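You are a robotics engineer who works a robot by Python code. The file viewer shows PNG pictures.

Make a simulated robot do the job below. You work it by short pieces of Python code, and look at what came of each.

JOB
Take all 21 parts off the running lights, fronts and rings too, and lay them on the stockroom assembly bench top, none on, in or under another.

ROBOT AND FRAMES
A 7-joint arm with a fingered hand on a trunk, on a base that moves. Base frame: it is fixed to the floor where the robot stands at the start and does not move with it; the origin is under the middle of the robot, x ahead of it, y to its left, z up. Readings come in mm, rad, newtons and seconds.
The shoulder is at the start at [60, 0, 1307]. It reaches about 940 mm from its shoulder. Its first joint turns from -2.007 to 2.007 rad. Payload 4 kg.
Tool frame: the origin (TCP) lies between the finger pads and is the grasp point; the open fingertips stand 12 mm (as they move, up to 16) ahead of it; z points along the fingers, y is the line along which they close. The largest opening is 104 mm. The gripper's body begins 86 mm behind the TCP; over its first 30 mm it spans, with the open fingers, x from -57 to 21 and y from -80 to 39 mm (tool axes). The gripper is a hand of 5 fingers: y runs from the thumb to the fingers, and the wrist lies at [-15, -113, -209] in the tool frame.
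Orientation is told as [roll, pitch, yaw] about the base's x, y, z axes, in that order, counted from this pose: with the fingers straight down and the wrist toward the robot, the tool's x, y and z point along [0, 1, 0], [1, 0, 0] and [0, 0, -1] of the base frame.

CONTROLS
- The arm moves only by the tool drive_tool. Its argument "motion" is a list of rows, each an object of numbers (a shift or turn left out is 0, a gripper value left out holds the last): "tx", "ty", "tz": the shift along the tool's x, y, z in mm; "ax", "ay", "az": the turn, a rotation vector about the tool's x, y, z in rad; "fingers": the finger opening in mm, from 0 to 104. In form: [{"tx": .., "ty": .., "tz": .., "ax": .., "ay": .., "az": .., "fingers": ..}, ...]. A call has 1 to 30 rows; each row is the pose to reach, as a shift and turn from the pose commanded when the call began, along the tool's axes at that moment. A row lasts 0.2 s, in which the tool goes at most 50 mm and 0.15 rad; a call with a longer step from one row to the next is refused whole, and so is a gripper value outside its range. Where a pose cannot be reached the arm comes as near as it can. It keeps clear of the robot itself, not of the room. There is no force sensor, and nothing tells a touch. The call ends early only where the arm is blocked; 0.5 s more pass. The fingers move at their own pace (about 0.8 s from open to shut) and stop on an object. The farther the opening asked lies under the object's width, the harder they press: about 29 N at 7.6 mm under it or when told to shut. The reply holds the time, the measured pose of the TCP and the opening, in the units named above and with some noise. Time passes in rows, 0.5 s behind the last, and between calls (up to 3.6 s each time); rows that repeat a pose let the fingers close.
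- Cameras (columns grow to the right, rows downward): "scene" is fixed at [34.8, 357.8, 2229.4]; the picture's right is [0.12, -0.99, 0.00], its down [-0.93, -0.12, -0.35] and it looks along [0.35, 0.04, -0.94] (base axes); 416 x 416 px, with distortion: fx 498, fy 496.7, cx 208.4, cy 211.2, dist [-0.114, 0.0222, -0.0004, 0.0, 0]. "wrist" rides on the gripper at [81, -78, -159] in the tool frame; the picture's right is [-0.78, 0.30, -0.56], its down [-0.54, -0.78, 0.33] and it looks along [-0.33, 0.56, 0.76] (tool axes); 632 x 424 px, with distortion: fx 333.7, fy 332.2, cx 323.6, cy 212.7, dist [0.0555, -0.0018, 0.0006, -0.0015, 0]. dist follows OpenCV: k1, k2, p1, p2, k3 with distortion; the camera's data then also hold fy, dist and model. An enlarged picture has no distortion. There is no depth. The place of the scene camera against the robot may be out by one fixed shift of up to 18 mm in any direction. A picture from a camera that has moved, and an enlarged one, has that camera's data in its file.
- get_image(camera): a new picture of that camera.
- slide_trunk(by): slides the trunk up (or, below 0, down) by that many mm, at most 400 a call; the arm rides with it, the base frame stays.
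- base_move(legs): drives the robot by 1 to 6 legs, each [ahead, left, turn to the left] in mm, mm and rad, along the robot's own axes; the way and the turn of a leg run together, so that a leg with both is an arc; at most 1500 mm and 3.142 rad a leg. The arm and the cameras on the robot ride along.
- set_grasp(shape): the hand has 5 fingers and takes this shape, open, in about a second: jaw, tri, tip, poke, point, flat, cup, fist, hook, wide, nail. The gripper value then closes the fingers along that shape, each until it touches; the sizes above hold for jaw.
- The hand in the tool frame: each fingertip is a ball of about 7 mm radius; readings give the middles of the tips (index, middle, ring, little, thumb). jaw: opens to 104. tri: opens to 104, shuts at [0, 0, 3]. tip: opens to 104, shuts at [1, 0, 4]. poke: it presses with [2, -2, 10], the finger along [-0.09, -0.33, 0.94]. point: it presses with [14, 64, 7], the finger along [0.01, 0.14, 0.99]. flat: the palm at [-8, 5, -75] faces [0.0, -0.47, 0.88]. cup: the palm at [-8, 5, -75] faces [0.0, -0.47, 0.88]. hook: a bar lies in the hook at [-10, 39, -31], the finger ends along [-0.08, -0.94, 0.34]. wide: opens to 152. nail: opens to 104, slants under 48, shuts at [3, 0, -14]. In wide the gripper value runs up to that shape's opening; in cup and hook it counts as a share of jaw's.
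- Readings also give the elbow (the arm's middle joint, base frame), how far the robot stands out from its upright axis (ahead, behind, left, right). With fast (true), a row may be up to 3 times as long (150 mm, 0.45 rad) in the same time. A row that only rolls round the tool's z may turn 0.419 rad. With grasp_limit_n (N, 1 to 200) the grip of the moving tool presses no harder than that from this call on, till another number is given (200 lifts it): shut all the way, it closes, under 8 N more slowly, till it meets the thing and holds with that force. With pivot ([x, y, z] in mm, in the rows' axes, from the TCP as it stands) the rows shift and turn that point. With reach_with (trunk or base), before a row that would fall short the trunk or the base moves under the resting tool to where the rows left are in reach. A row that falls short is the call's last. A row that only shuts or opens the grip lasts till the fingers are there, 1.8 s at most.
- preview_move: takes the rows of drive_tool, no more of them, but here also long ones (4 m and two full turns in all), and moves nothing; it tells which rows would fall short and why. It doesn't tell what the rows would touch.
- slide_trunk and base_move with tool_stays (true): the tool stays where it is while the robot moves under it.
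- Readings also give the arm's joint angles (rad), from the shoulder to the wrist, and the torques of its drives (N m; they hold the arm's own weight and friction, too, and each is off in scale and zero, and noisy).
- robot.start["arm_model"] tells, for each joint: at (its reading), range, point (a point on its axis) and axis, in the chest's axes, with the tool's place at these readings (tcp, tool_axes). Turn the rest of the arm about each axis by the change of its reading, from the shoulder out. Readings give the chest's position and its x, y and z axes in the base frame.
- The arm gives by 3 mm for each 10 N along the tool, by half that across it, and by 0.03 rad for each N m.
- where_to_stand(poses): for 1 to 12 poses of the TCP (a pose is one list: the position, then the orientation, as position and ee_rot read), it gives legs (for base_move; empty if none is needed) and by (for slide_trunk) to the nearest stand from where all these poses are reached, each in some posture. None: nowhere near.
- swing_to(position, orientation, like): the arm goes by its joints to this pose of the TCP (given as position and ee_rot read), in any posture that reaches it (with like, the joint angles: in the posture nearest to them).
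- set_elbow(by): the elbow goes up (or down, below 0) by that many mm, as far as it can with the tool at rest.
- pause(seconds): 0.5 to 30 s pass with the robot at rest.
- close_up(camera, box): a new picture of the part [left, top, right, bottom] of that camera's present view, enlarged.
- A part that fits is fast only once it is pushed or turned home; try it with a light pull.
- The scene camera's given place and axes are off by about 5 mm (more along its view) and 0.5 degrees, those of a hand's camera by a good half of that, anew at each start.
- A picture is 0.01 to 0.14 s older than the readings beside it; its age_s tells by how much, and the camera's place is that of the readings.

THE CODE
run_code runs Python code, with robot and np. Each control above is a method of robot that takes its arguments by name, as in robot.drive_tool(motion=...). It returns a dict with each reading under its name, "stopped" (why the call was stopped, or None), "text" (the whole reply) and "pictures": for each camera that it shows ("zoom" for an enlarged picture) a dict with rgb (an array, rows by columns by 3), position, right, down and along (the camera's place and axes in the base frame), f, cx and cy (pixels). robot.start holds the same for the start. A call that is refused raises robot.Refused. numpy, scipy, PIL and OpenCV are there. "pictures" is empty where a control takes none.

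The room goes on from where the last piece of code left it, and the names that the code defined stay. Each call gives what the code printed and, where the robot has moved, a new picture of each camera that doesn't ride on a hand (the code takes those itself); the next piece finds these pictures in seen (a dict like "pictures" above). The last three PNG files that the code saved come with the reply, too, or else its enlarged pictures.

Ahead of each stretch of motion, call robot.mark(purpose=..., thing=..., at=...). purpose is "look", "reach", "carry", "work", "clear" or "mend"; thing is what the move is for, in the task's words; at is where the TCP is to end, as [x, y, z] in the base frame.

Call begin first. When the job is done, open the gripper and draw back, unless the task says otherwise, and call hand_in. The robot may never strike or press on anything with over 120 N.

Request:
begin()

```text
The code runs in /workdir/runs/start0.
t: 0.0
position: [593.1, -59.0, 1100.3]
ee_rot: [-0.002, 0.0, -0.001]
finger_gap: 103.6
shape: jaw
fingertips: [[5.0, 58.4, 2.9], [-11.2, 58.0, 3.7], [-27.8, 58.6, -0.8], [-42.7, 57.3, -19.0], [-0.1, -58.9, 2.3]]
joint angles: [-0.075, 0.667, -0.319, 1.841, -1.562, -0.262, 1.539]
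joint torques: [-0.87, -13.05, -1.23, -8.46, 0.22, -0.03, -0.13]
elbow: [275.0, 13.5, 1579.7]
trunk travel left (down, up): [-887.0, 103.0]
robot x, y, heading: [0.0, 0.5, 0.0]
stands out: [669.0, 276.0, 276.0, 276.0]
chest position: [2.0, 0.5, 1305.8]
chest axes: [[1.0, 0.0, -0.0016], [0.0, 1.0, -0.0005], [0.0016, 0.0005, 1.0]]
at 0 s; pictures: scene
```

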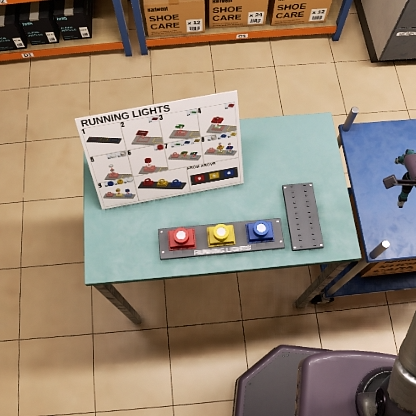

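```python
from PIL import Image
import json
print({k:v for k,v in robot.start.items() if k not in('pictures',)})
for k,p in robot.start['pictures'].items(): print(k,{a:b for a,b in p.items() if a!='rgb'})
def save(p,name,s=1):
    im=Image.fromarray(p['rgb'] if isinstance(p,dict) else p)
    if s!=1: im=im.resize((int(im.width*s),int(im.height*s)),Image.LANCZOS)
    im.save(name)
r=robot.close_up(camera='scene',box=[70,80,250,215]); print(r['text']); z1=r['pictures']['zoom']; save(z1,'z1.png'); print(z1['rgb'].shape)
r=robot.close_up(camera='scene',box=[150,170,330,280]); z2=r['pictures']['zoom']; save(z2,'z2.png')
r=robot.get_image(camera='wrist'); w0=r['pictures']['wrist']; save(w0,'w0.png')
```

```text
{'stopped': None, 'text': 't: 0.0\nposition: [593.1, -59.0, 1100.3]\nee_rot: [-0.002, 0.0, -0.001]\nfinger_gap: 103.6\nshape: jaw\nfingertips: [[5.0, 58.4, 2.9], [-11.2, 58.0, 3.7], [-27.8, 58.6, -0.8], [-42.7, 57.3, -19.0], [-0.1, -58.9, 2.3]]\njoint angles: [-0.075, 0.667, -0.319, 1.841, -1.562, -0.262, 1.539]\njoint torques: [-0.87, -13.05, -1.23, -8.46, 0.22, -0.03, -0.13]\nelbow: [275.0, 13.5, 1579.7]\ntrunk travel left (down, up): [-887.0, 103.0]\nrobot x, y, heading: [0.0, 0.5, 0.0]\nstands out: [669.0, 276.0, 276.0, 276.0]\nchest position: [2.0, 0.5, 1305.8]\nchest axes: [[1.0, 0.0, -0.0016], [0.0, 1.0, -0.0005], [0.0016, 0.0005, 1.0]]', 't': 0.0, 'position': [593.1, -59.0, 1100.3], 'ee_rot': [-0.002, 0.0, -0.001], 'finger_gap': 103.6, 'shape': 'jaw', 'fingertips': [[5.0, 58.4, 2.9], [-11.2, 58.0, 3.7], [-27.8, 58.6, -0.8], [-42.7, 57.3, -19.0], [-0.1, -58.9, 2.3]], 'joint angles': [-0.075, 0.667, -0.319, 1.841, -1.562, -0.262, 1.539], 'joint torques': [-0.87, -13.05, -1.23, -8.46, 0.22, -0.03, -0.13], 'elbow': [275.0, 13.5, 1579.7], 'trunk travel left (down, up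)': [-887.0, 103.0], 'robot x, y, heading': [0.0, 0.5, 0.0], 'stands out': [669.0, 276.0, 276.0, 276.0], 'chest position': [2.0, 0.5, 1305.8], 'chest axes': [[1.0, 0.0, -0.0016], [0.0, 1.0, -0.0005], [0.0016, 0.0005, 1.0]], 'arm_model': {'at': [-0.07592, 0.66741, -0.3187, 1.8408, -1.56172, -0.26232, 1.53903], 'range': [[-1.95477, 1.95477], [-0.31416, 2.70526], [-2.56563, 2.56563], [0.03491, 2.6529], [-2.86234, 2.86234], [-2.00713, 2.00713], [-3.00197, 3.00197]], 'point': [[58.0, -0.7, -99.8], [57.9, -0.7, 0.2], [122.5, 4.2, 82.8], [273.4, 15.6, 275.5], [338.0, -13.4, 188.6], [475.2, -75.0, 4.1], [517.4, -75.0, -51.7]], 'axis': [[0.0016, 0.0005, -1.0], [-0.0758, 0.9971, 0.0004], [0.6159, 0.0465, 0.7864], [0.1737, 0.9657, -0.1931], [0.5763, -0.2587, -0.7752], [-0.7969, 0.0321, -0.6032], [0.6035, 0.0005, -0.7974]], 'slides': [False, False, False, False, False, False, False], 'tcp': [589.1, -59.9, -204.8], 'tool_axes': [[0.0, 1.0, 0.0006], [1.0, 0.0, 0.0021], [0.0021, 0.0006, -1.0]]}}
scene {'position': array([  34.8,  357.8, 2229.4]), 'right': array([ 0.1238, -0.9923,  0.    ]), 'down': array([-0.9299, -0.116 , -0.349 ]), 'along': array([ 0.3463,  0.0432, -0.9371]), 'f': 498.0, 'cx': 208.4, 'cy': 211.2, 'fy': 496.7, 'dist': array([-0.114 ,  0.0222, -0.0004,  0.    ,  0.    ]), 'model': 'radial', 'age_s': 0.108}
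wrist {'position': array([ 515. ,   20.6, 1257.4]), 'right': array([ 0.2967, -0.7751,  0.5579]), 'down': array([-0.7774, -0.5354, -0.3303]), 'along': array([ 0.5546, -0.3357, -0.7614]), 'f': 333.7, 'cx': 323.6, 'cy': 212.7, 'fy': 332.2, 'dist': array([ 0.0555, -0.0018,  0.0006, -0.0015,  0.    ]), 'model': 'radial', 'age_s': 0.118}
2.28 times; it has an f, cx and cy of its own
(416, 416, 3)
at 0 s; pictures: z1.png, z2.png, w0.png
```

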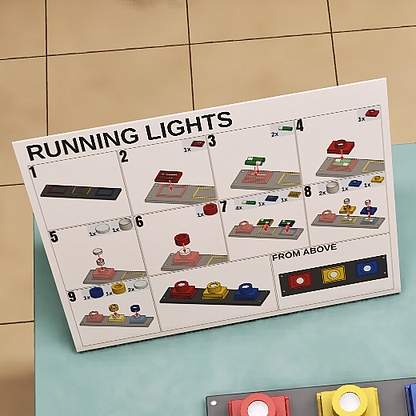

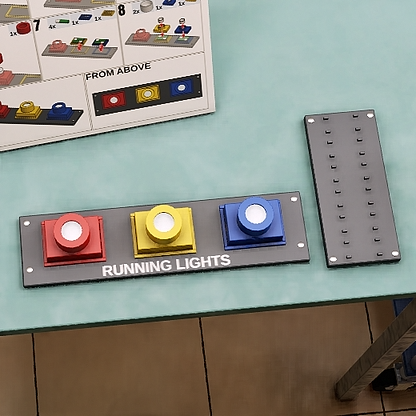

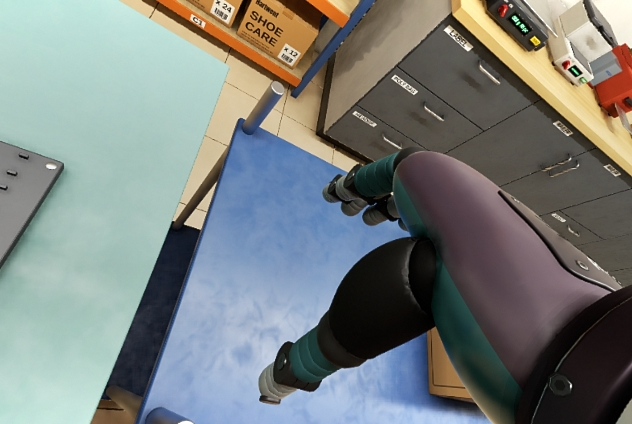

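```python
def zoom(box,cam='scene'):
    return robot.close_up(camera=cam,box=box)['pictures']['zoom']
def tile(ims,name,cols=2,s=1):
    ims=[Image.fromarray(i['rgb'] if isinstance(i,dict) else i) for i in ims]
    ims=[i.resize((int(i.width*s),int(i.height*s)),Image.LANCZOS) for i in ims]
    w=max(i.width for i in ims);h=max(i.height for i in ims)
    rows=(len(ims)+cols-1)//cols
    T=Image.new('RGB',(w*cols,h*rows))
    for k,i in enumerate(ims): T.paste(i,((k%cols)*w,(k//cols)*h))
    T.save(name)
a=zoom([110,100,180,170]); b=zoom([170,90,240,160]); c=zoom([80,140,150,210]); d=zoom([145,135,215,205])
tile([a,b],'t1.png',2,2);tile([c,d],'t2.png',2,2)
a=zoom([180,125,250,195]); b=zoom([75,110,145,180]);tile([a,b],'t3.png',2,2)
```

```text
at 0 s; pictures: t1.png, t2.png, t3.png
```

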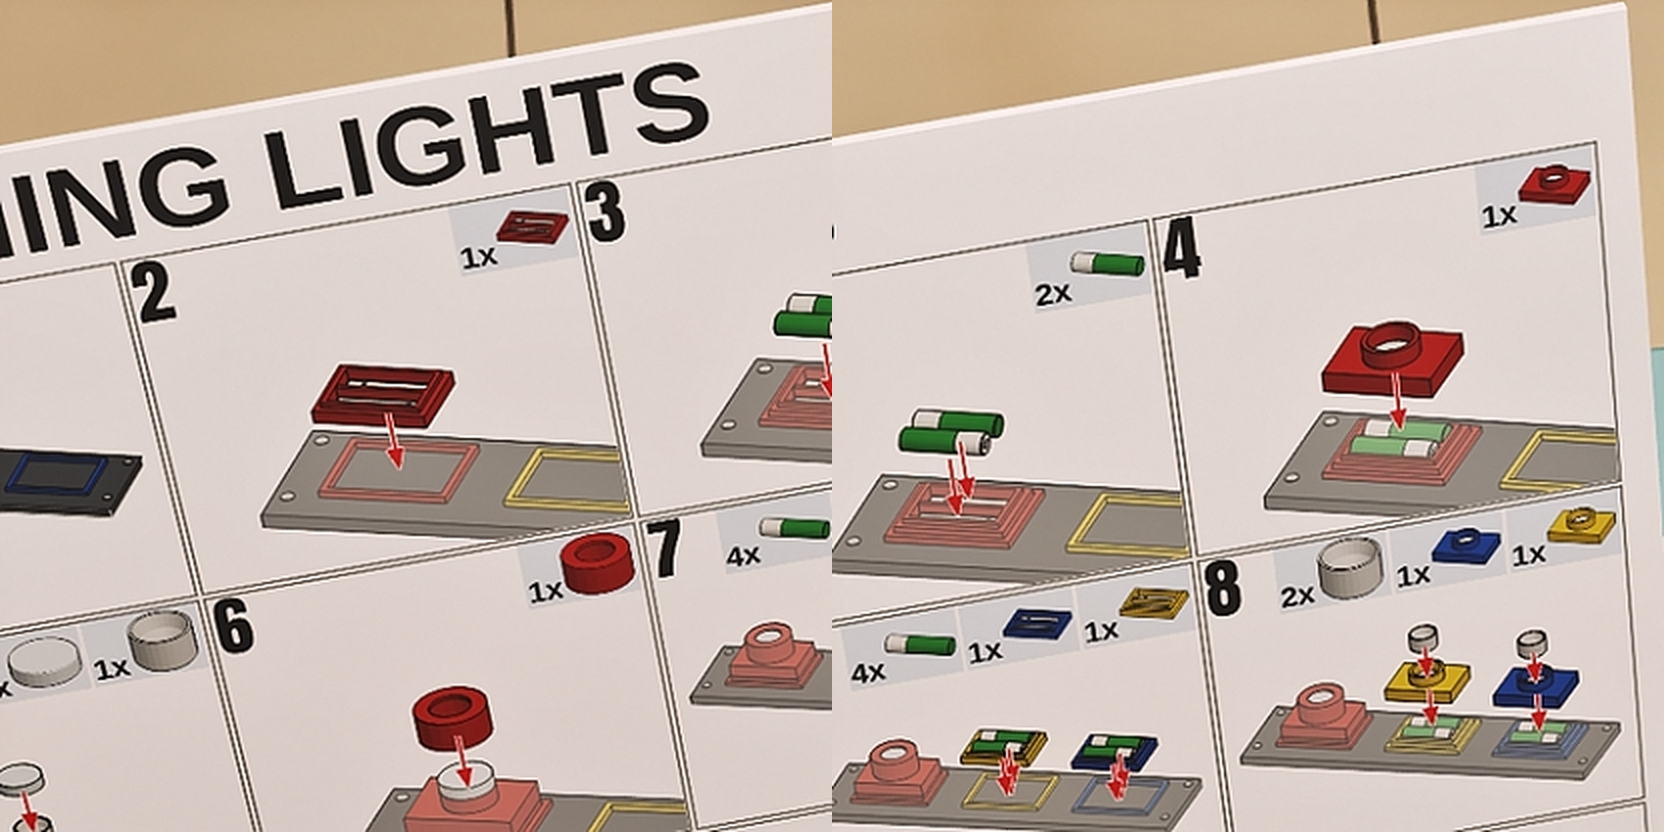

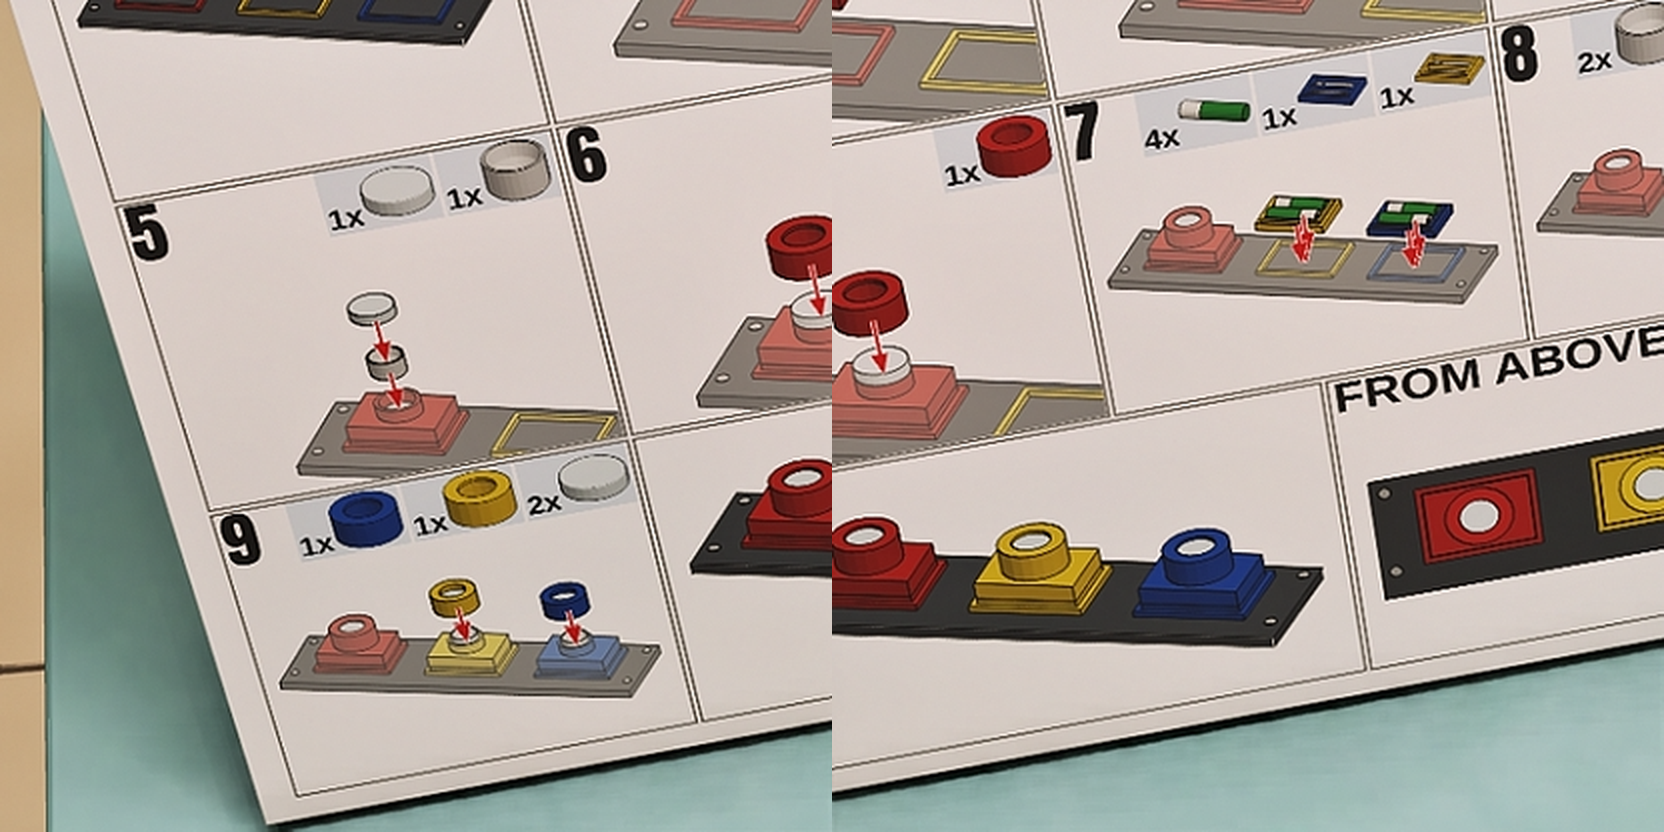

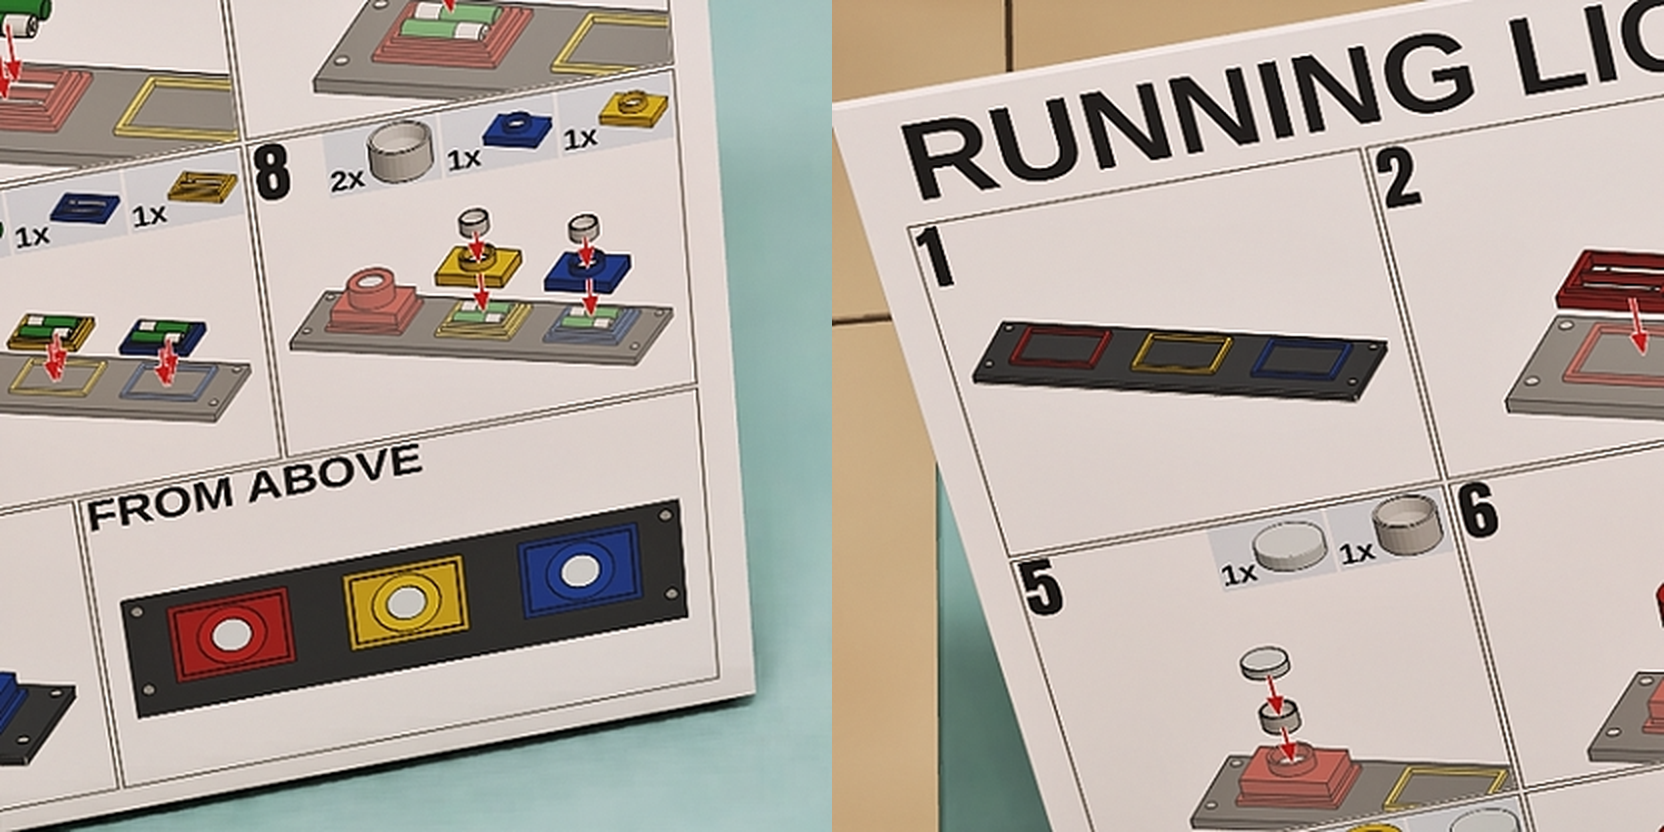

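```python
a=zoom([148,205,218,275]); b=zoom([222,200,292,270]); tile([a,b],'t1.png',2,2)
a=zoom([163,218,198,253]); b=zoom([203,215,238,250]);c=zoom([243,212,278,247]); tile([a,b,c],'t2.png',3,1.4)
a=zoom([130,122,160,152]); b=zoom([168,120,198,150]);c=zoom([203,112,233,142]); d=zoom([100,160,130,190]);e=zoom([135,150,165,180]);f=zoom([195,138,235,178]);tile([a,b,c,d,e,f],'t3.png',3,1.4)
```

```text
at 0 s; pictures: t1.png, t2.png, t3.png
```

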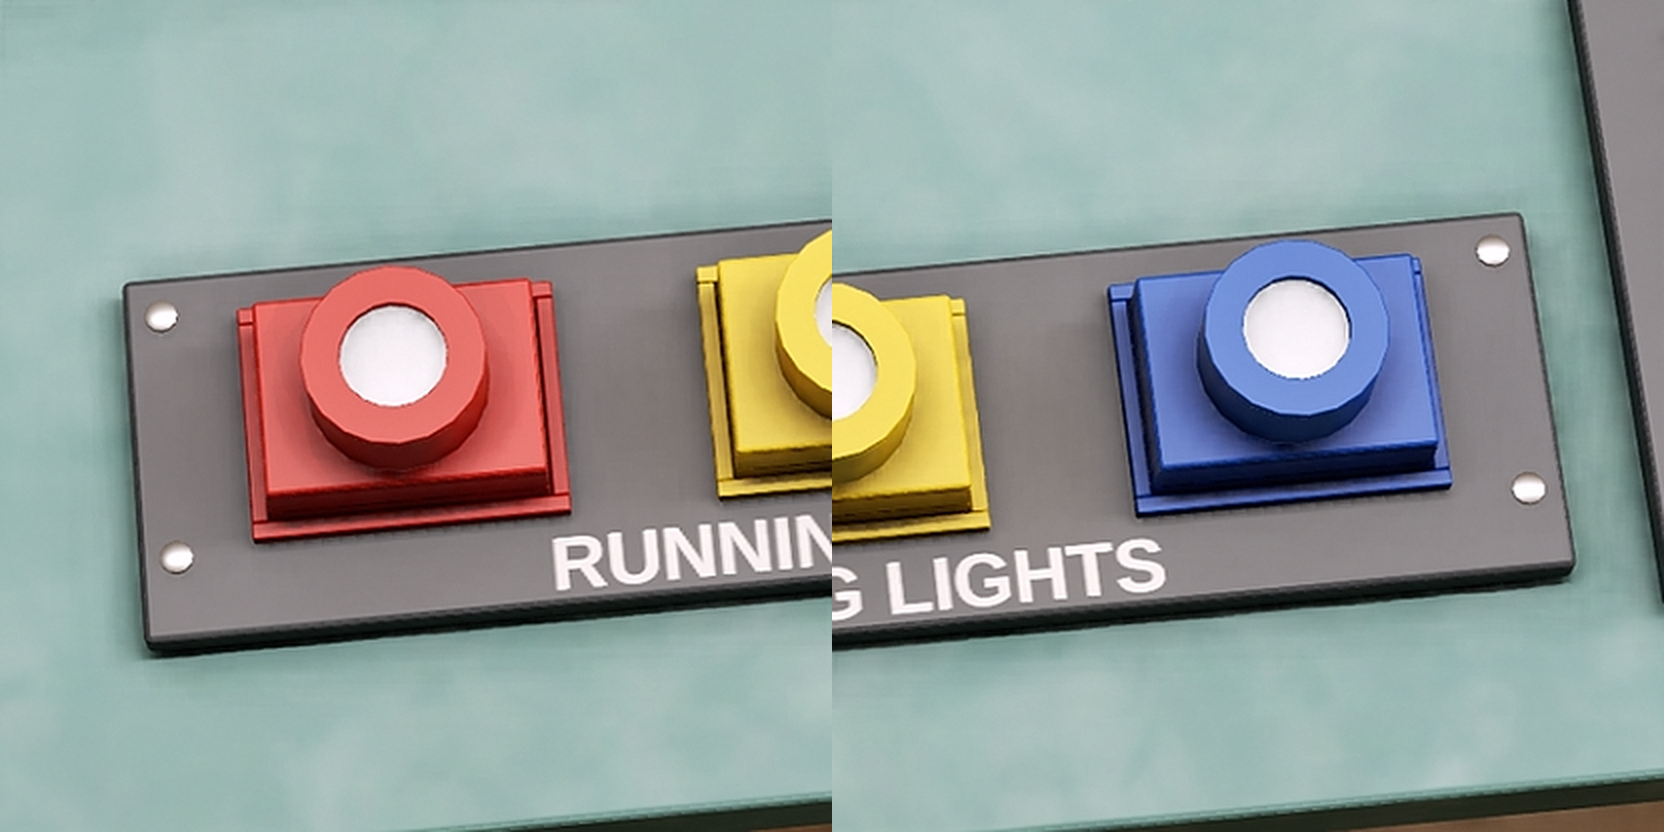

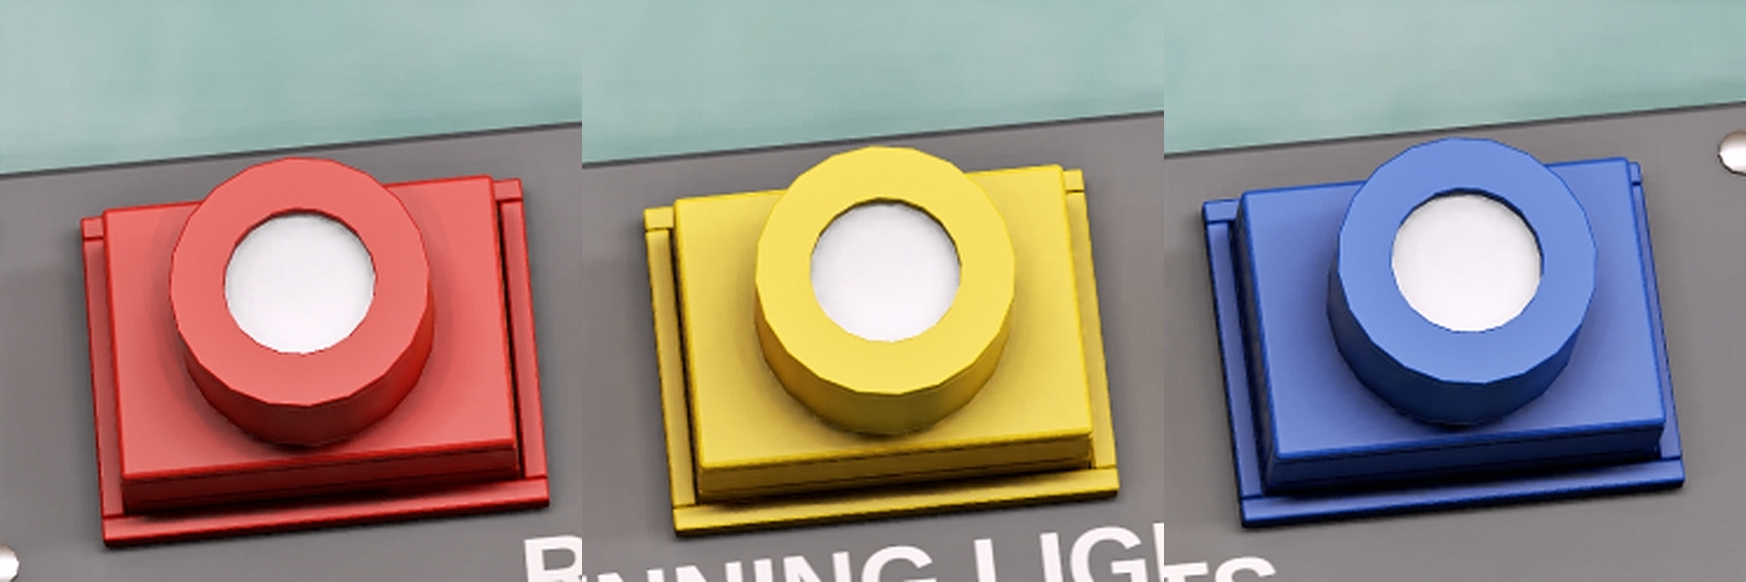

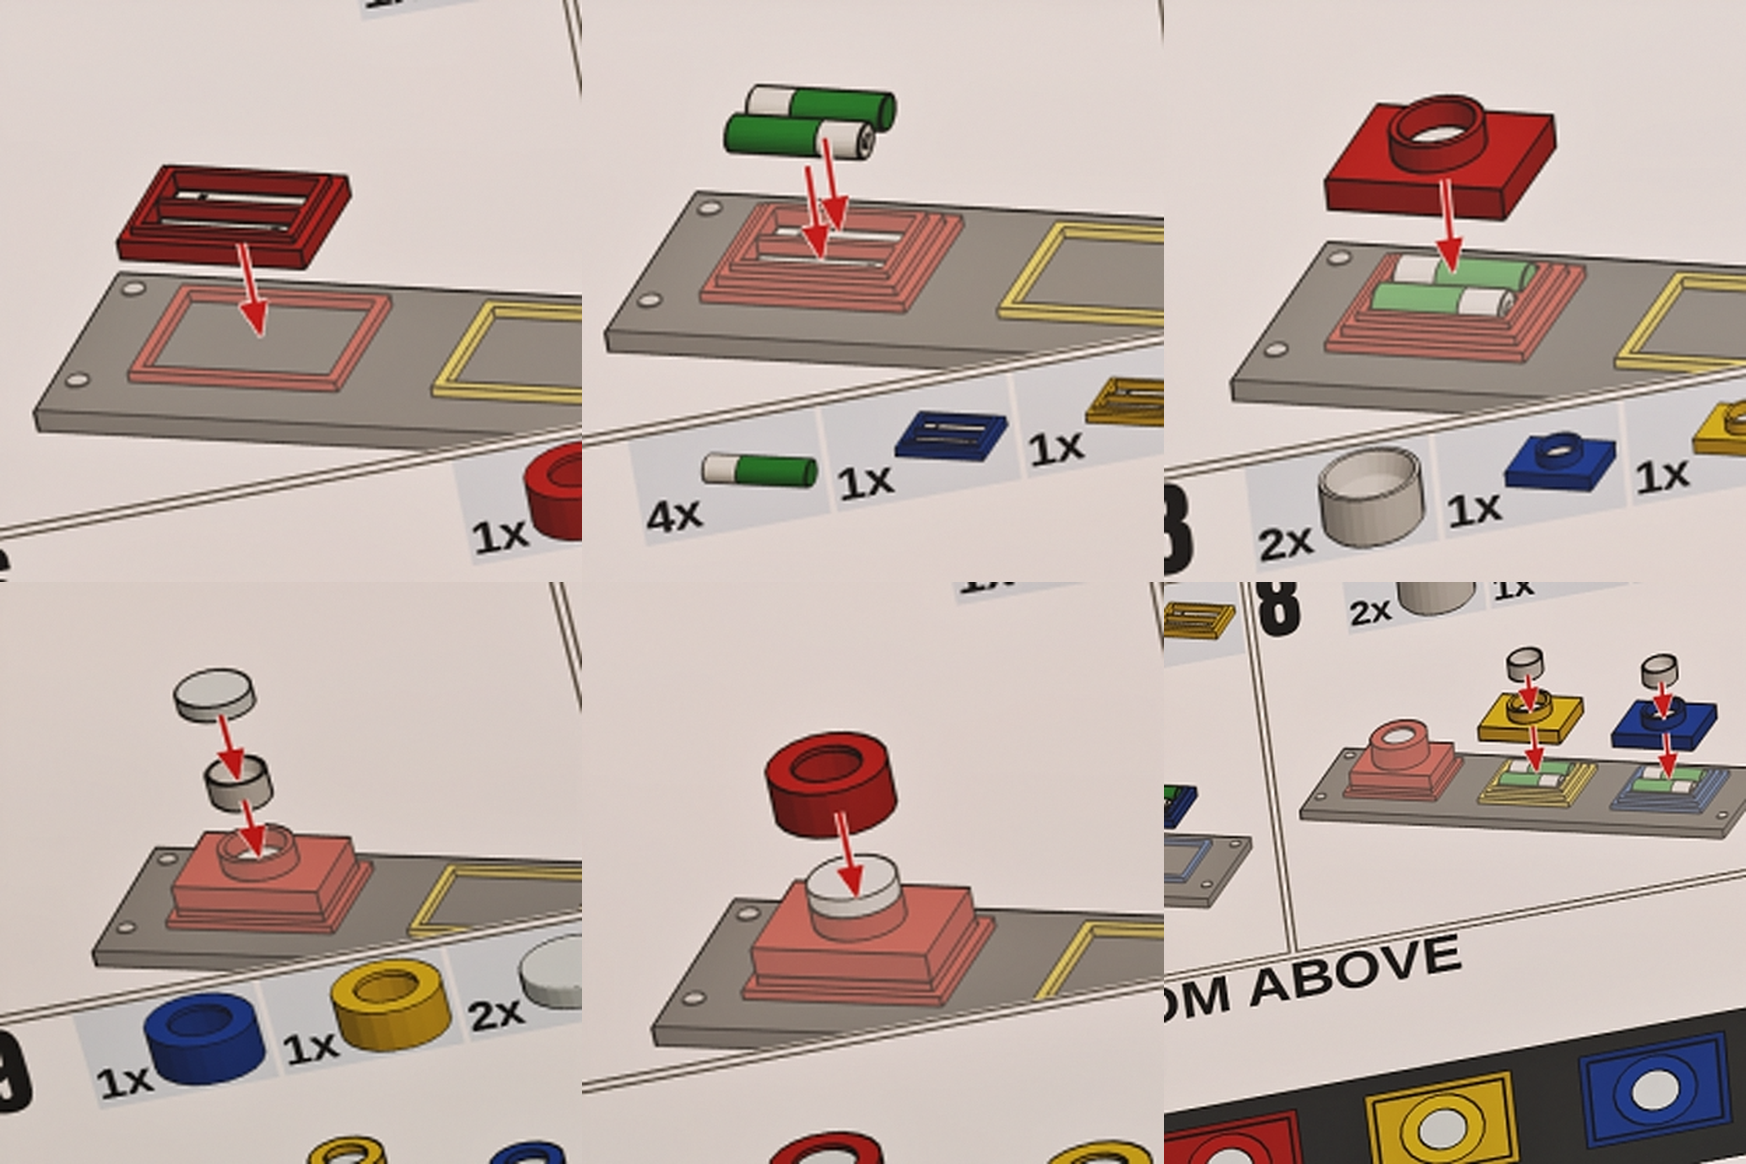

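```python
import cv2
from scipy.spatial.transform import Rotation as Rot
from scipy.optimize import least_squares
np.set_printoptions(precision=1,suppress=True,linewidth=160)
def Kof(p): return np.array([[p['f'],0,p['cx']],[0,p.get('fy',p['f']),p['cy']],[0,0,1.]])
def Dof(p): 
    d=p.get('dist',None); return np.zeros(5) if d is None else np.array(d,float)
def Rof(p): return np.array([p['right'],p['down'],p['along']],float)
def ray(p,u,v):
    n=cv2.undistortPoints(np.array([[[u,v]]],float),Kof(p),Dof(p))[0,0]
    d=Rof(p).T@np.array([n[0],n[1],1.]); return np.array(p['position'],float),d/np.linalg.norm(d)
def onz(p,u,v,z):
    o,d=ray(p,u,v); return o+d*(z-o[2])/d[2]
def proj(p,X):
    X=np.atleast_2d(np.array(X,float)); c=(X-p['position'])@Rof(p).T
    uv,_=cv2.projectPoints(c,np.zeros(3),np.zeros(3),Kof(p),Dof(p)); return uv[:,0]
def tri(obs):
    A=np.zeros((3,3));b=np.zeros(3);rs=[ray(*o) for o in obs]
    for o,d in rs:
        M=np.eye(3)-np.outer(d,d);A+=M;b+=M@o
    X=np.linalg.solve(A,b); return X,[round(float(np.linalg.norm(np.cross(X-o,d))),1) for o,d in rs]
s1=zoom([275,175,345,245]); s2=zoom([290,85,360,155])
wa=zoom([0,120,100,220],'wrist'); wb=zoom([200,40,300,140],'wrist')
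print({k:v for k,v in s1.items() if k!='rgb'}); print(wa['rgb'].shape,{k:v for k,v in wa.items() if k!='rgb'})
tile([s1,s2],'t1.png',2,2);tile([wa,wb],'t2.png',2,1)
```

```text
{'position': array([  34.8,  357.8, 2229.4]), 'right': array([ 0.1, -1. ,  0. ]), 'down': array([-0.9, -0.1, -0.3]), 'along': array([ 0.3,  0. , -0.9]), 'f': 2913.6, 'cx': -390.7, 'cy': 214.9, 'age_s': 0.108}
(421, 632, 3) {'position': array([ 515. ,   20.6, 1257.4]), 'right': array([ 0.3, -0.8,  0.6]), 'down': array([-0.8, -0.5, -0.3]), 'along': array([ 0.6, -0.3, -0.8]), 'f': 1439.5, 'cx': 1365.2, 'cy': 390.9, 'age_s': 0.118}
at 0 s; pictures: t1.png, t2.png
```

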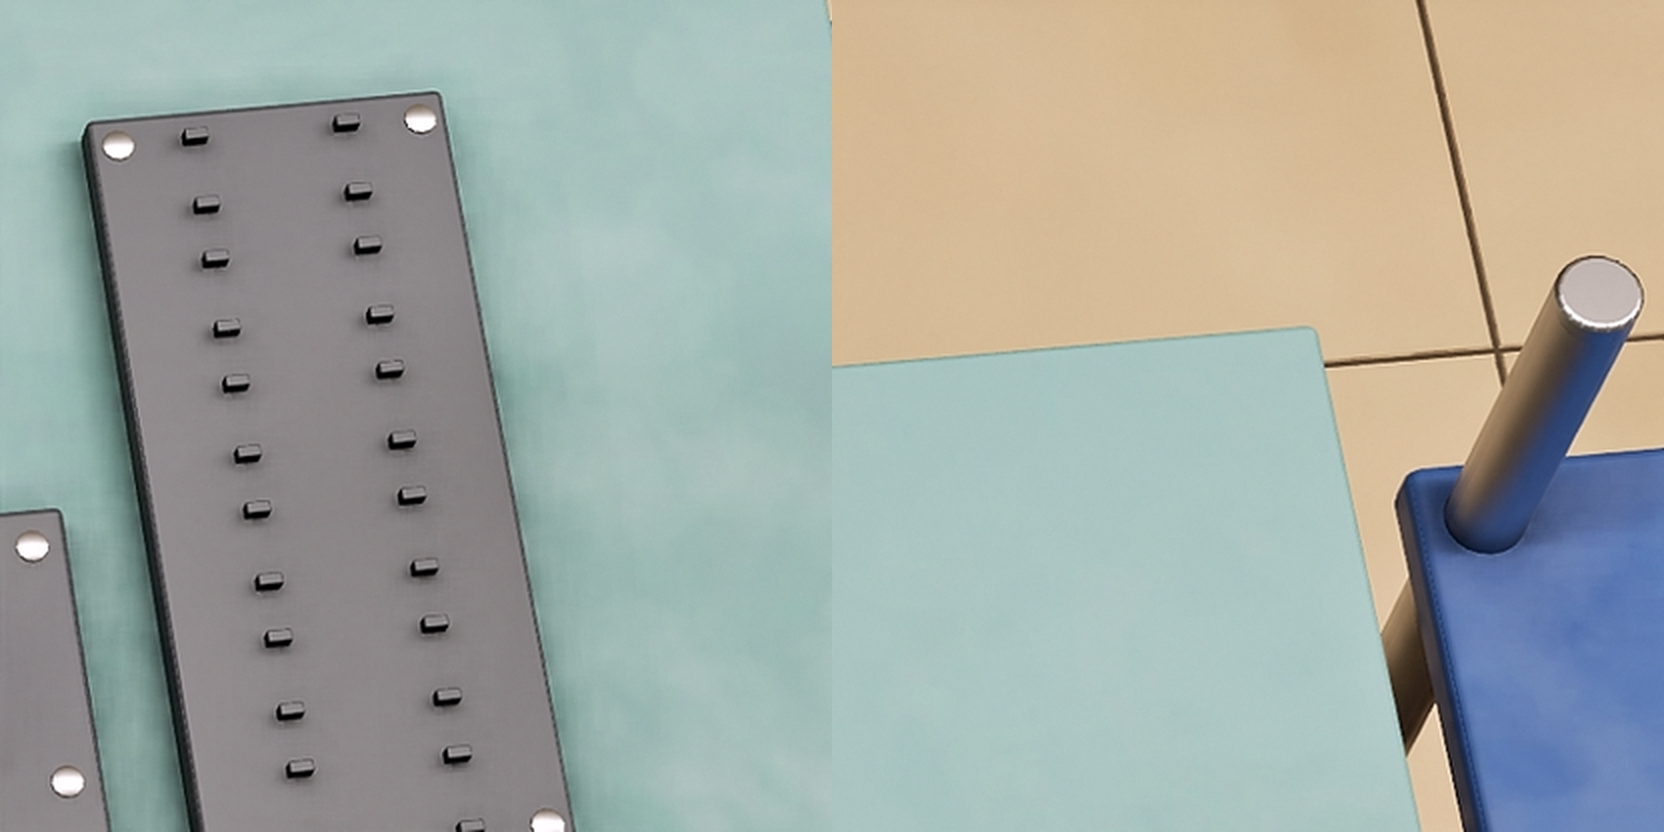

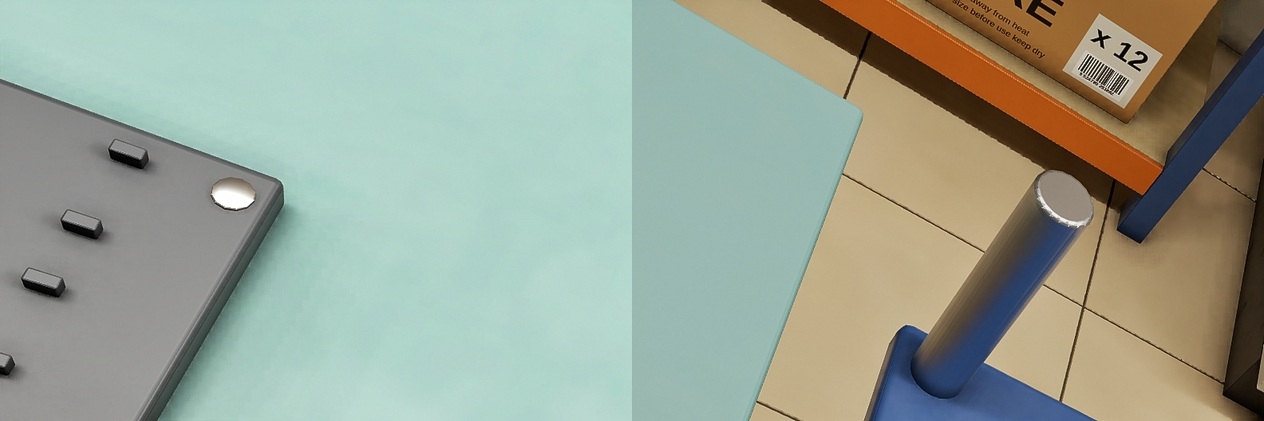

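```python
def T(x,s): return (x+0.5)/s-0.5
print(tri([(s1,T(420,2),T(118,2)),(wa,233,194)]))
print(tri([(s1,T(346,2),T(121,2)),(wa,128,150)]))
print(tri([(s2,T(1316-832,2),T(326,2)),(wb,865-632,112)]))
print(tri([(s2,T(1600-832,2),T(291,2)),(wb,1064-632,197)]))
S0=robot.start['pictures']['scene']
for z in (850,):
  for n,uv in dict(fl=(85,284),fr=(361,259),br=(331,113),bl=(84,140),red=(181,235.5),yel=(221,232),blue=(261,229),sheetL=(102,209),sheetR=(243,183)).items(): print(n,onz(S0,*uv,z))
```

```text
(array([651.1, 131.4, 888.3]), [0.5, 0.5])
(array([647. , 150.2, 891. ]), [0.8, 0.8])
(array([918.5,  75.4, 873.1]), [0.3, 0.3])
(array([924.4,   4.8, 895. ]), [0.7, 0.7])
fl [282.7 740.5 850. ]
fr [452.5 -34.  850. ]
br [930.2  70.5 850. ]
bl [734.3 840.4 850. ]
red [459.8 491.  850. ]
yel [484.8 377.  850. ]
blue [508.4 262.  850. ]
sheetL [512.3 736.5 850. ]
sheetR [648.  328.9 850. ]
at 0 s; pictures: none, as the robot has not moved
```

```python
zr=zoom([163,218,198,253]); zy=zoom([203,215,238,250]);zb=zoom([243,212,278,247])
s=582/416
def P(p,u,v,z,s=s,off=0): return onz(p,T(u-off,s),T(v,s),z)
print('frame red',[P(zr,*uv,891) for uv in [(81,219),(521,178),(549,498),(104,537)]])
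for zz in (910,):
    c=[P(zr,*uv,zz) for uv in [(103,212),(491,175),(517,441),(123,478)]];print('front red',c,[np.linalg.norm(c[i]-c[i-1]) for i in range(4)],np.mean(c,0))
    c=[P(zy,*uv,zz,off=582) for uv in [(674,198),(1062,164),(1093,432),(699,468)]];print('front y',c,[np.linalg.norm(c[i]-c[i-1]) for i in range(4)],np.mean(c,0))
    c=[P(zb,*uv,zz,off=1164) for uv in [(1241,191),(1628,156),(1665,422),(1276,458)]];print('front b',c,[np.linalg.norm(c[i]-c[i-1]) for i in range(4)],np.mean(c,0))
for zz in (930,935,940):
    print(zz,P(zr,300,281,zz),P(zy,886,270,zz,off=582),P(zb,1467,260,zz,off=1164),np.linalg.norm(P(zr,170,281,zz)-P(zr,430,281,zz)))
za=zoom([148,205,218,275]); zc=zoom([222,200,292,270])
scr=[P(za,161,317,888,2),P(za,176,557,888,2),P(zc,1492,250,888,2,832),P(zc,1528,488,888,2,832)];print(scr)
d=scr[0]-scr[2];print(np.degrees(np.arctan2(-d[0],d[1])),np.linalg.norm(d))
pc=[P(za,124,283,887,2),P(za,144,640,887,2),P(zc,1521,212,887,2,832),P(zc,1576,565,887,2,832)];print(pc)
```

```text
frame red [array([455.2, 526. , 891. ]), array([471.8, 452.3, 891. ]), array([416., 440., 891.]), array([399.9, 513.6, 891. ])]
front red [array([450.9, 520.1, 910. ]), array([465.5, 456.1, 910. ]), array([419.7, 445.5, 910. ]), array([405.2, 509.8, 910. ])] [np.float64(46.83140870920777), np.float64(65.66273325682504), np.float64(47.008271258833076), np.float64(65.88808918409494)] [435.3 482.9 910. ]
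front y [array([475.7, 412.6, 910. ]), array([489.8, 348.4, 910. ]), array([443.5, 338.1, 910. ]), array([429.1, 402.6, 910. ])] [np.float64(47.63279495704957), np.float64(65.81314090595403), np.float64(47.44960128455083), np.float64(66.06393884542403)] [459.5 375.4 910. ]
front b [array([499.5, 304.9, 910. ]), array([513.9, 240.3, 910. ]), array([467.5, 230.4, 910. ]), array([453.1, 294.5, 910. ])] [np.float64(47.50131394661398), np.float64(66.16603837233183), np.float64(47.43439966669928), np.float64(65.74087972042422)] [483.5 267.5 910. ]
930 [436.8 483.5 930. ] [460.9 375.4 930. ] [485.  267.2 930. ] 43.0320285940187
935 [435.2 483.  935. ] [459.3 375.3 935. ] [483.3 267.6 935. ] 42.86644436824524
940 [433.7 482.5 940. ] [457.6 375.3 940. ] [481.5 267.9 940. ] 42.700860142471655
[array([452.2, 544.3, 888. ]), array([393.8, 531.5, 888. ]), array([525. , 219.2, 888. ]), array([466.1, 206.2, 888. ])]
12.622391108027374 333.12103098009374
[array([459.9, 554.6, 887. ]), array([373.2, 535.9, 887. ]), array([536. , 212.9, 887. ]), array([448.8, 193.4, 887. ])]
at 0 s; pictures: 028_zoom.png, 029_zoom.png, 030_zoom.png
```

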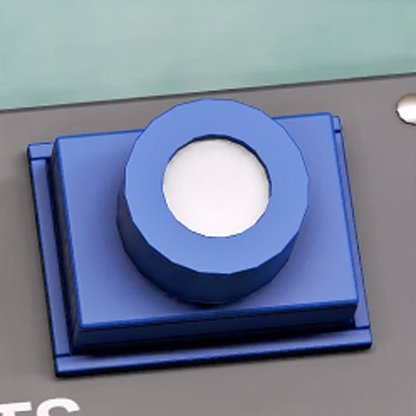

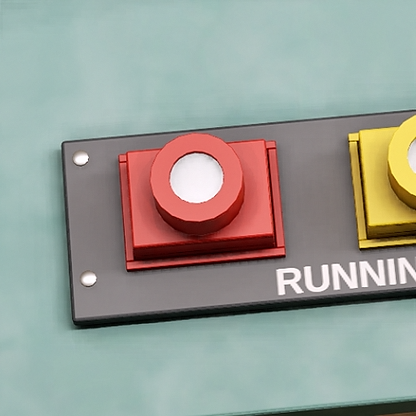

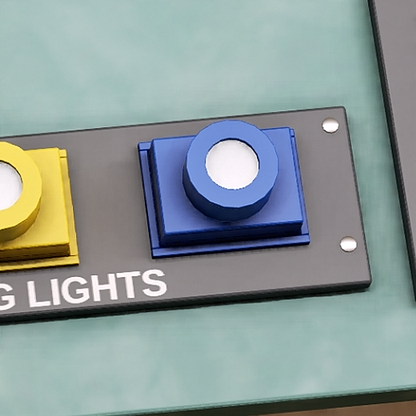

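```python
R0=np.array([[0,1,0],[1,0,0],[0,0,-1.]]).T
def Rrpy(rpy): return Rot.from_euler('xyz',rpy).as_matrix()@R0
def rpyR(R): return Rot.from_matrix(R@R0.T).as_euler('xyz')
YAW=np.radians(12.6)
EV=np.array([np.cos(YAW),np.sin(YAW),0]);EU=np.array([-np.sin(YAW),np.cos(YAW),0]);EZ=np.array([0,0,1.])
ORG=np.array([459.4,375.3,0])
def B(u,v,z): return ORG+u*EU+v*EV+z*EZ
def UV(X): X=np.array(X,float); return np.array([(X-ORG)@EU,(X-ORG)@EV,X[2]])
def Ry(deg=0): return Rrpy([0,0,YAW+np.radians(deg)])
st=dict(p=np.array(robot.start['position'],float),R=Rrpy([0,0,0]),g=104.,last=robot.start)
def row(p,R,g=None):
    d=st['R'].T@(np.array(p,float)-st['p']); a=Rot.from_matrix(st['R'].T@R).as_rotvec()
    r=dict(tx=d[0],ty=d[1],tz=d[2],ax=a[0],ay=a[1],az=a[2])
    if g is not None: r['fingers']=g
    return {k:round(float(v),4) for k,v in r.items()}
for n,(u,v,z,a) in dict(blue=(-110,0,925,0),red=(110,0,895,0),red90=(110,0,900,90),redm90=(110,0,900,-90),bluem90=(-110,0,900,-90),blue90=(-110,0,900,90),left=(340,60,885,0),left2=(340,-50,885,0),back=(-200,250,885,0)).items():
    print(n,robot.preview_move(motion=[row(B(u,v,z+100),Ry(a)),row(B(u,v,z),Ry(a))])['text'])
for n,uv in dict(fl=(85,284),fr=(361,259),br=(331,113),bl=(84,140),sheetL=(102,209),sheetR=(243,183),rack1=(282,185),rack2=(312,182),rack3=(324,247),rack4=(292,250)).items(): print(n,UV(onz(S0,*uv,875)))
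print([UV(x) for x in pc])
```

```text
blue every row is in reach
fingertips at the last pose, as now bent (base frame): [[537.0, 286.0, 922.0], [542.0, 270.0, 921.0], [545.0, 253.0, 925.0], [547.0, 238.0, 944.0], [424.0, 255.0, 923.0]]
red every row is in reach
fingertips at the last pose, as now bent (base frame): [[489.0, 501.0, 892.0], [494.0, 485.0, 891.0], [497.0, 468.0, 895.0], [499.0, 453.0, 914.0], [376.0, 470.0, 893.0]]
red90 every row is in reach
fingertips at the last pose, as now bent (base frame): [[415.0, 538.0, 897.0], [432.0, 542.0, 896.0], [448.0, 546.0, 900.0], [463.0, 547.0, 919.0], [447.0, 425.0, 898.0]]
redm90 would fall short: row 2 (row 2: joint 4 at its end (1 is at the shoulder); short by 18.0 mm and 0.0 rad; the last pose is in reach with the trunk moved by -50.0 mm; with reach_with the robot looks for a place from which the rows are in reach)
fingertips at the last pose, as now bent (base frame): [[452.0, 427.0, 897.0], [436.0, 422.0, 896.0], [419.0, 419.0, 900.0], [404.0, 417.0, 919.0], [421.0, 540.0, 898.0]]
bluem90 every row is in reach
fingertips at the last pose, as now bent (base frame): [[500.0, 212.0, 897.0], [484.0, 208.0, 896.0], [467.0, 204.0, 900.0], [452.0, 203.0, 919.0], [469.0, 325.0, 898.0]]
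blue90 every row is in reach
fingertips at the last pose, as now bent (base frame): [[463.0, 323.0, 897.0], [480.0, 328.0, 896.0], [496.0, 331.0, 900.0], [511.0, 333.0, 919.0], [495.0, 210.0, 898.0]]
left would fall short: row 1, 2 (row 1: joint 4 at its end (1 is at the shoulder); short by 51.0 mm and 0.017 rad; no clear posture reaches the last pose from here; it does with the base 71.0 mm ahead and 71.0 to the left and the trunk moved by -150.0; with reach_with the robot looks for a place from which the rows are in reach)
fingertips at the last pose, as now bent (base frame): [[497.0, 738.0, 882.0], [502.0, 722.0, 881.0], [506.0, 706.0, 885.0], [507.0, 690.0, 904.0], [385.0, 707.0, 883.0]]
left2 would fall short: row 2 (row 2: joint 4 at its end (1 is at the shoulder); short by 25.0 mm and 0.0 rad; the last pose is in reach with the trunk moved by -50.0 mm; with reach_with the robot looks for a place from which the rows are in reach)
fingertips at the last pose, as now bent (base frame): [[390.0, 714.0, 882.0], [395.0, 698.0, 881.0], [398.0, 682.0, 885.0], [400.0, 666.0, 904.0], [277.0, 683.0, 883.0]]
back every row is in reach
fingertips at the last pose, as now bent (base frame): [[801.0, 253.0, 882.0], [805.0, 237.0, 881.0], [809.0, 220.0, 885.0], [810.0, 205.0, 904.0], [688.0, 222.0, 883.0]]
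fl [389.1 -98.7 875. ]
fr [-389.4 -101.8  875. ]
br [-391.6  378.3  875. ]
bl [388.2 355.5 875. ]
sheetL [336.1 120.4 875. ]
sheetR [-83.5 163.2 875. ]
rack1 [-198.2  145.8  875. ]
rack2 [-289.3  147.1  875. ]
rack3 [-289.7  -56.1  875. ]
rack4 [-197.1  -55.8  875. ]
[array([174.9,  39.6, 887. ]), array([175.5, -49.1, 887. ]), array([-175.2,   39.3,  887. ]), array([-175.2,  -50. ,  887. ])]
at 0 s; pictures: scene
```

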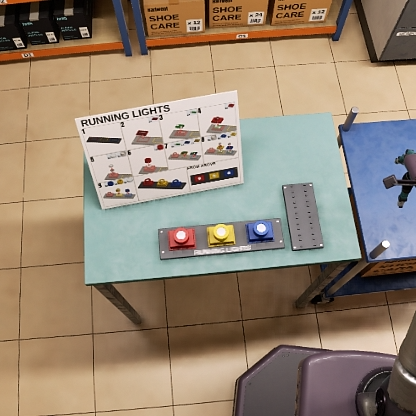

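```python
from scipy.spatial.transform import Slerp
def mkpath(wps,speed=38,aspeed=0.125,rnd=25,ease=True):
    """wps: list of (p,R or None,g or None); smooth rows from the commanded pose"""
    P=[st['p'].copy()];RR=[st['R']];G=[st['g']]
    for w in wps:
        P.append(np.array(w[0],float));RR.append(RR[-1] if w[1] is None else w[1]);G.append(G[-1] if len(w)<3 or w[2] is None else w[2])
    P=np.array(P)
    L=[max(np.linalg.norm(P[i+1]-P[i])/speed,Rot.from_matrix(RR[i].T@RR[i+1]).magnitude()/aspeed,1e-3) for i in range(len(wps))]
    s=np.r_[0,np.cumsum(L)];sl=Slerp(s,Rot.from_matrix(np.array(RR)))
    def pos(t):
        return np.array([np.interp(t,s,P[:,k]) for k in range(3)])
    def sm(t):
        for i in range(1,len(s)-1):
            h=min(rnd/speed,L[i-1]/2,L[i]/2)
            if abs(t-s[i])<h:
                a=(t-s[i]+h)/(2*h);return (1-a)**2*pos(s[i]-h)+2*a*(1-a)*P[i]+a*a*pos(s[i]+h)
        return pos(t)
    tot=s[-1]
    n=max(1,int(np.ceil(tot+(1.2 if ease else 0))))
    w=np.ones(n)
    if ease and n>=3: w[0]=0.55;w[-1]=0.35;w[-2]=0.8
    ts=np.cumsum(w)/w.sum()*tot
    return [(sm(t),sl(min(t,tot)).as_matrix(),float(np.interp(t,s,G))) for t in ts]
def show(r):
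    print('t',r['t'],'uvz',UV(r['position']),'cmd',UV(st['p']),'rot',np.round(np.degrees(r['ee_rot']),1),'gap',r['finger_gap'],'stopped',r['stopped'])
def run(poses,setg=True,**kw):
    rows=[row(p,R,g if setg else None) for p,R,g in poses]
    r=robot.drive_tool(motion=rows,**kw)
    st['p'],st['R']=np.array(poses[-1][0],float),poses[-1][1]
    if setg: st['g']=poses[-1][2]
    st['last']=r;show(r)
    if r['stopped'] or 'short' in r['text']: print(r['text'])
    return r
def go(wps,setg=True,speed=38,rnd=25,**kw): return run(mkpath(wps,speed=speed,rnd=rnd),setg,**kw)
robot.mark(purpose='reach',thing='blue ring',at=list(B(-110,0,1000)))
r=robot.set_grasp(shape='tri');print(r['text'])
r=go([(B(-110,0,1010),Ry(0),70)]);print(r['text'])
W=[]
def wpic(box=None):
    p=robot.get_image(camera='wrist')['pictures']['wrist'] if box is None else zoom(box,'wrist')
    return p
w1=wpic();save(w1,'w.png',2)
```

```text
t: 0.9
position: [593.2, -59.2, 1100.7]
ee_rot: [-0.004, 0.0, -0.001]
finger_gap: 102.2
shape: tri
fingertips: [[8.0, 58.0, 1.9], [-8.3, 59.1, 4.0], [-25.4, -7.6, -52.2], [-36.8, -8.9, -55.0], [-0.1, -58.9, 2.3]]
joint angles: [-0.077, 0.667, -0.321, 1.84, -1.573, -0.264, 1.55]
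joint torques: [-0.72, -13.02, -1.16, -8.4, 0.2, 0.0, -0.15]
elbow: [274.7, 17.5, 1581.9]
trunk travel left (down, up): [-887.0, 103.0]
robot x, y, heading: [0.0, 0.5, 0.0]
stands out: [669.0, 276.0, 276.0, 276.0]
chest position: [2.0, 0.5, 1305.8]
chest axes: [[1.0, 0.0, -0.0016], [0.0, 1.0, -0.0005], [0.0016, 0.0005, 1.0]]
t 4.5 uvz [-108.7   -1.8 1008.4] cmd [-110.    0. 1010.] rot [ 0.   0.2 12.4] gap 70.5 stopped None
t: 4.5
position: [481.4, 268.8, 1008.4]
ee_rot: [0.0, 0.003, 0.216]
finger_gap: 70.5
shape: tri
fingertips: [[8.2, 41.1, 4.4], [-8.7, 41.7, 4.3], [-24.8, -5.9, -54.6], [-36.4, -8.0, -62.1], [0.2, -42.2, 2.1]]
joint angles: [-1.096, 0.93, -0.565, 1.932, -0.384, -0.204, 1.042]
joint torques: [-1.18, -14.0, -2.5, -5.25, 0.02, -0.33, -0.09]
elbow: [189.8, 251.0, 1513.2]
joints allow a turn about the tool's z of: [3.142, -6.283]
trunk travel left (down, up): [-887.0, 103.0]
robot x, y, heading: [0.0, 0.5, 0.0]
stands out: [556.0, 276.0, 327.0, 276.0]
chest position: [1.8, 1.8, 1306.5]
chest axes: [[1.0, 0.0, -0.0011], [0.0, 1.0, -0.0019], [0.0011, 0.0019, 1.0]]
at 4 s; pictures: scene, w.png
```

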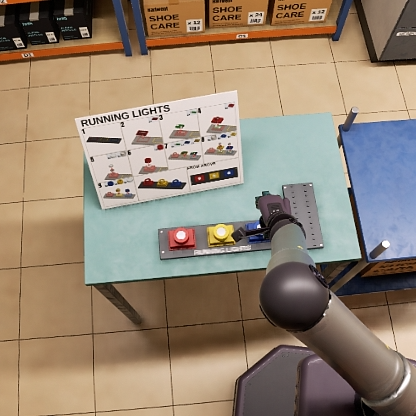

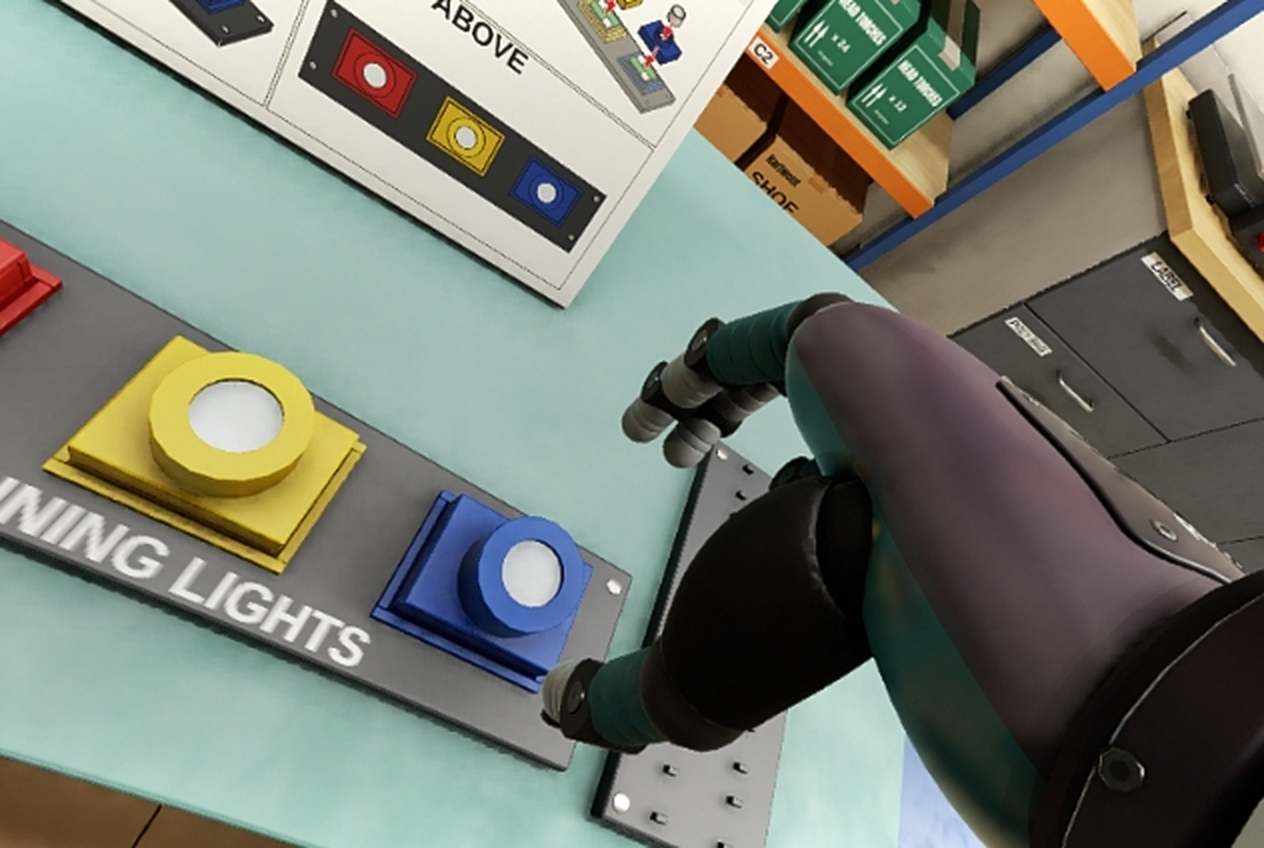

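```python
a1=wpic([170,235,330,355]); a2=wpic([10,160,200,295]); a3=wpic([270,190,390,270]); a4=wpic([260,320,400,424])
tile([a1,a2],'t1.png',2,1.4); tile([a3,a4],'t2.png',2,1.4)
def bl(ims):
    pass
```

```text
at 4 s; pictures: t1.png, t2.png
```

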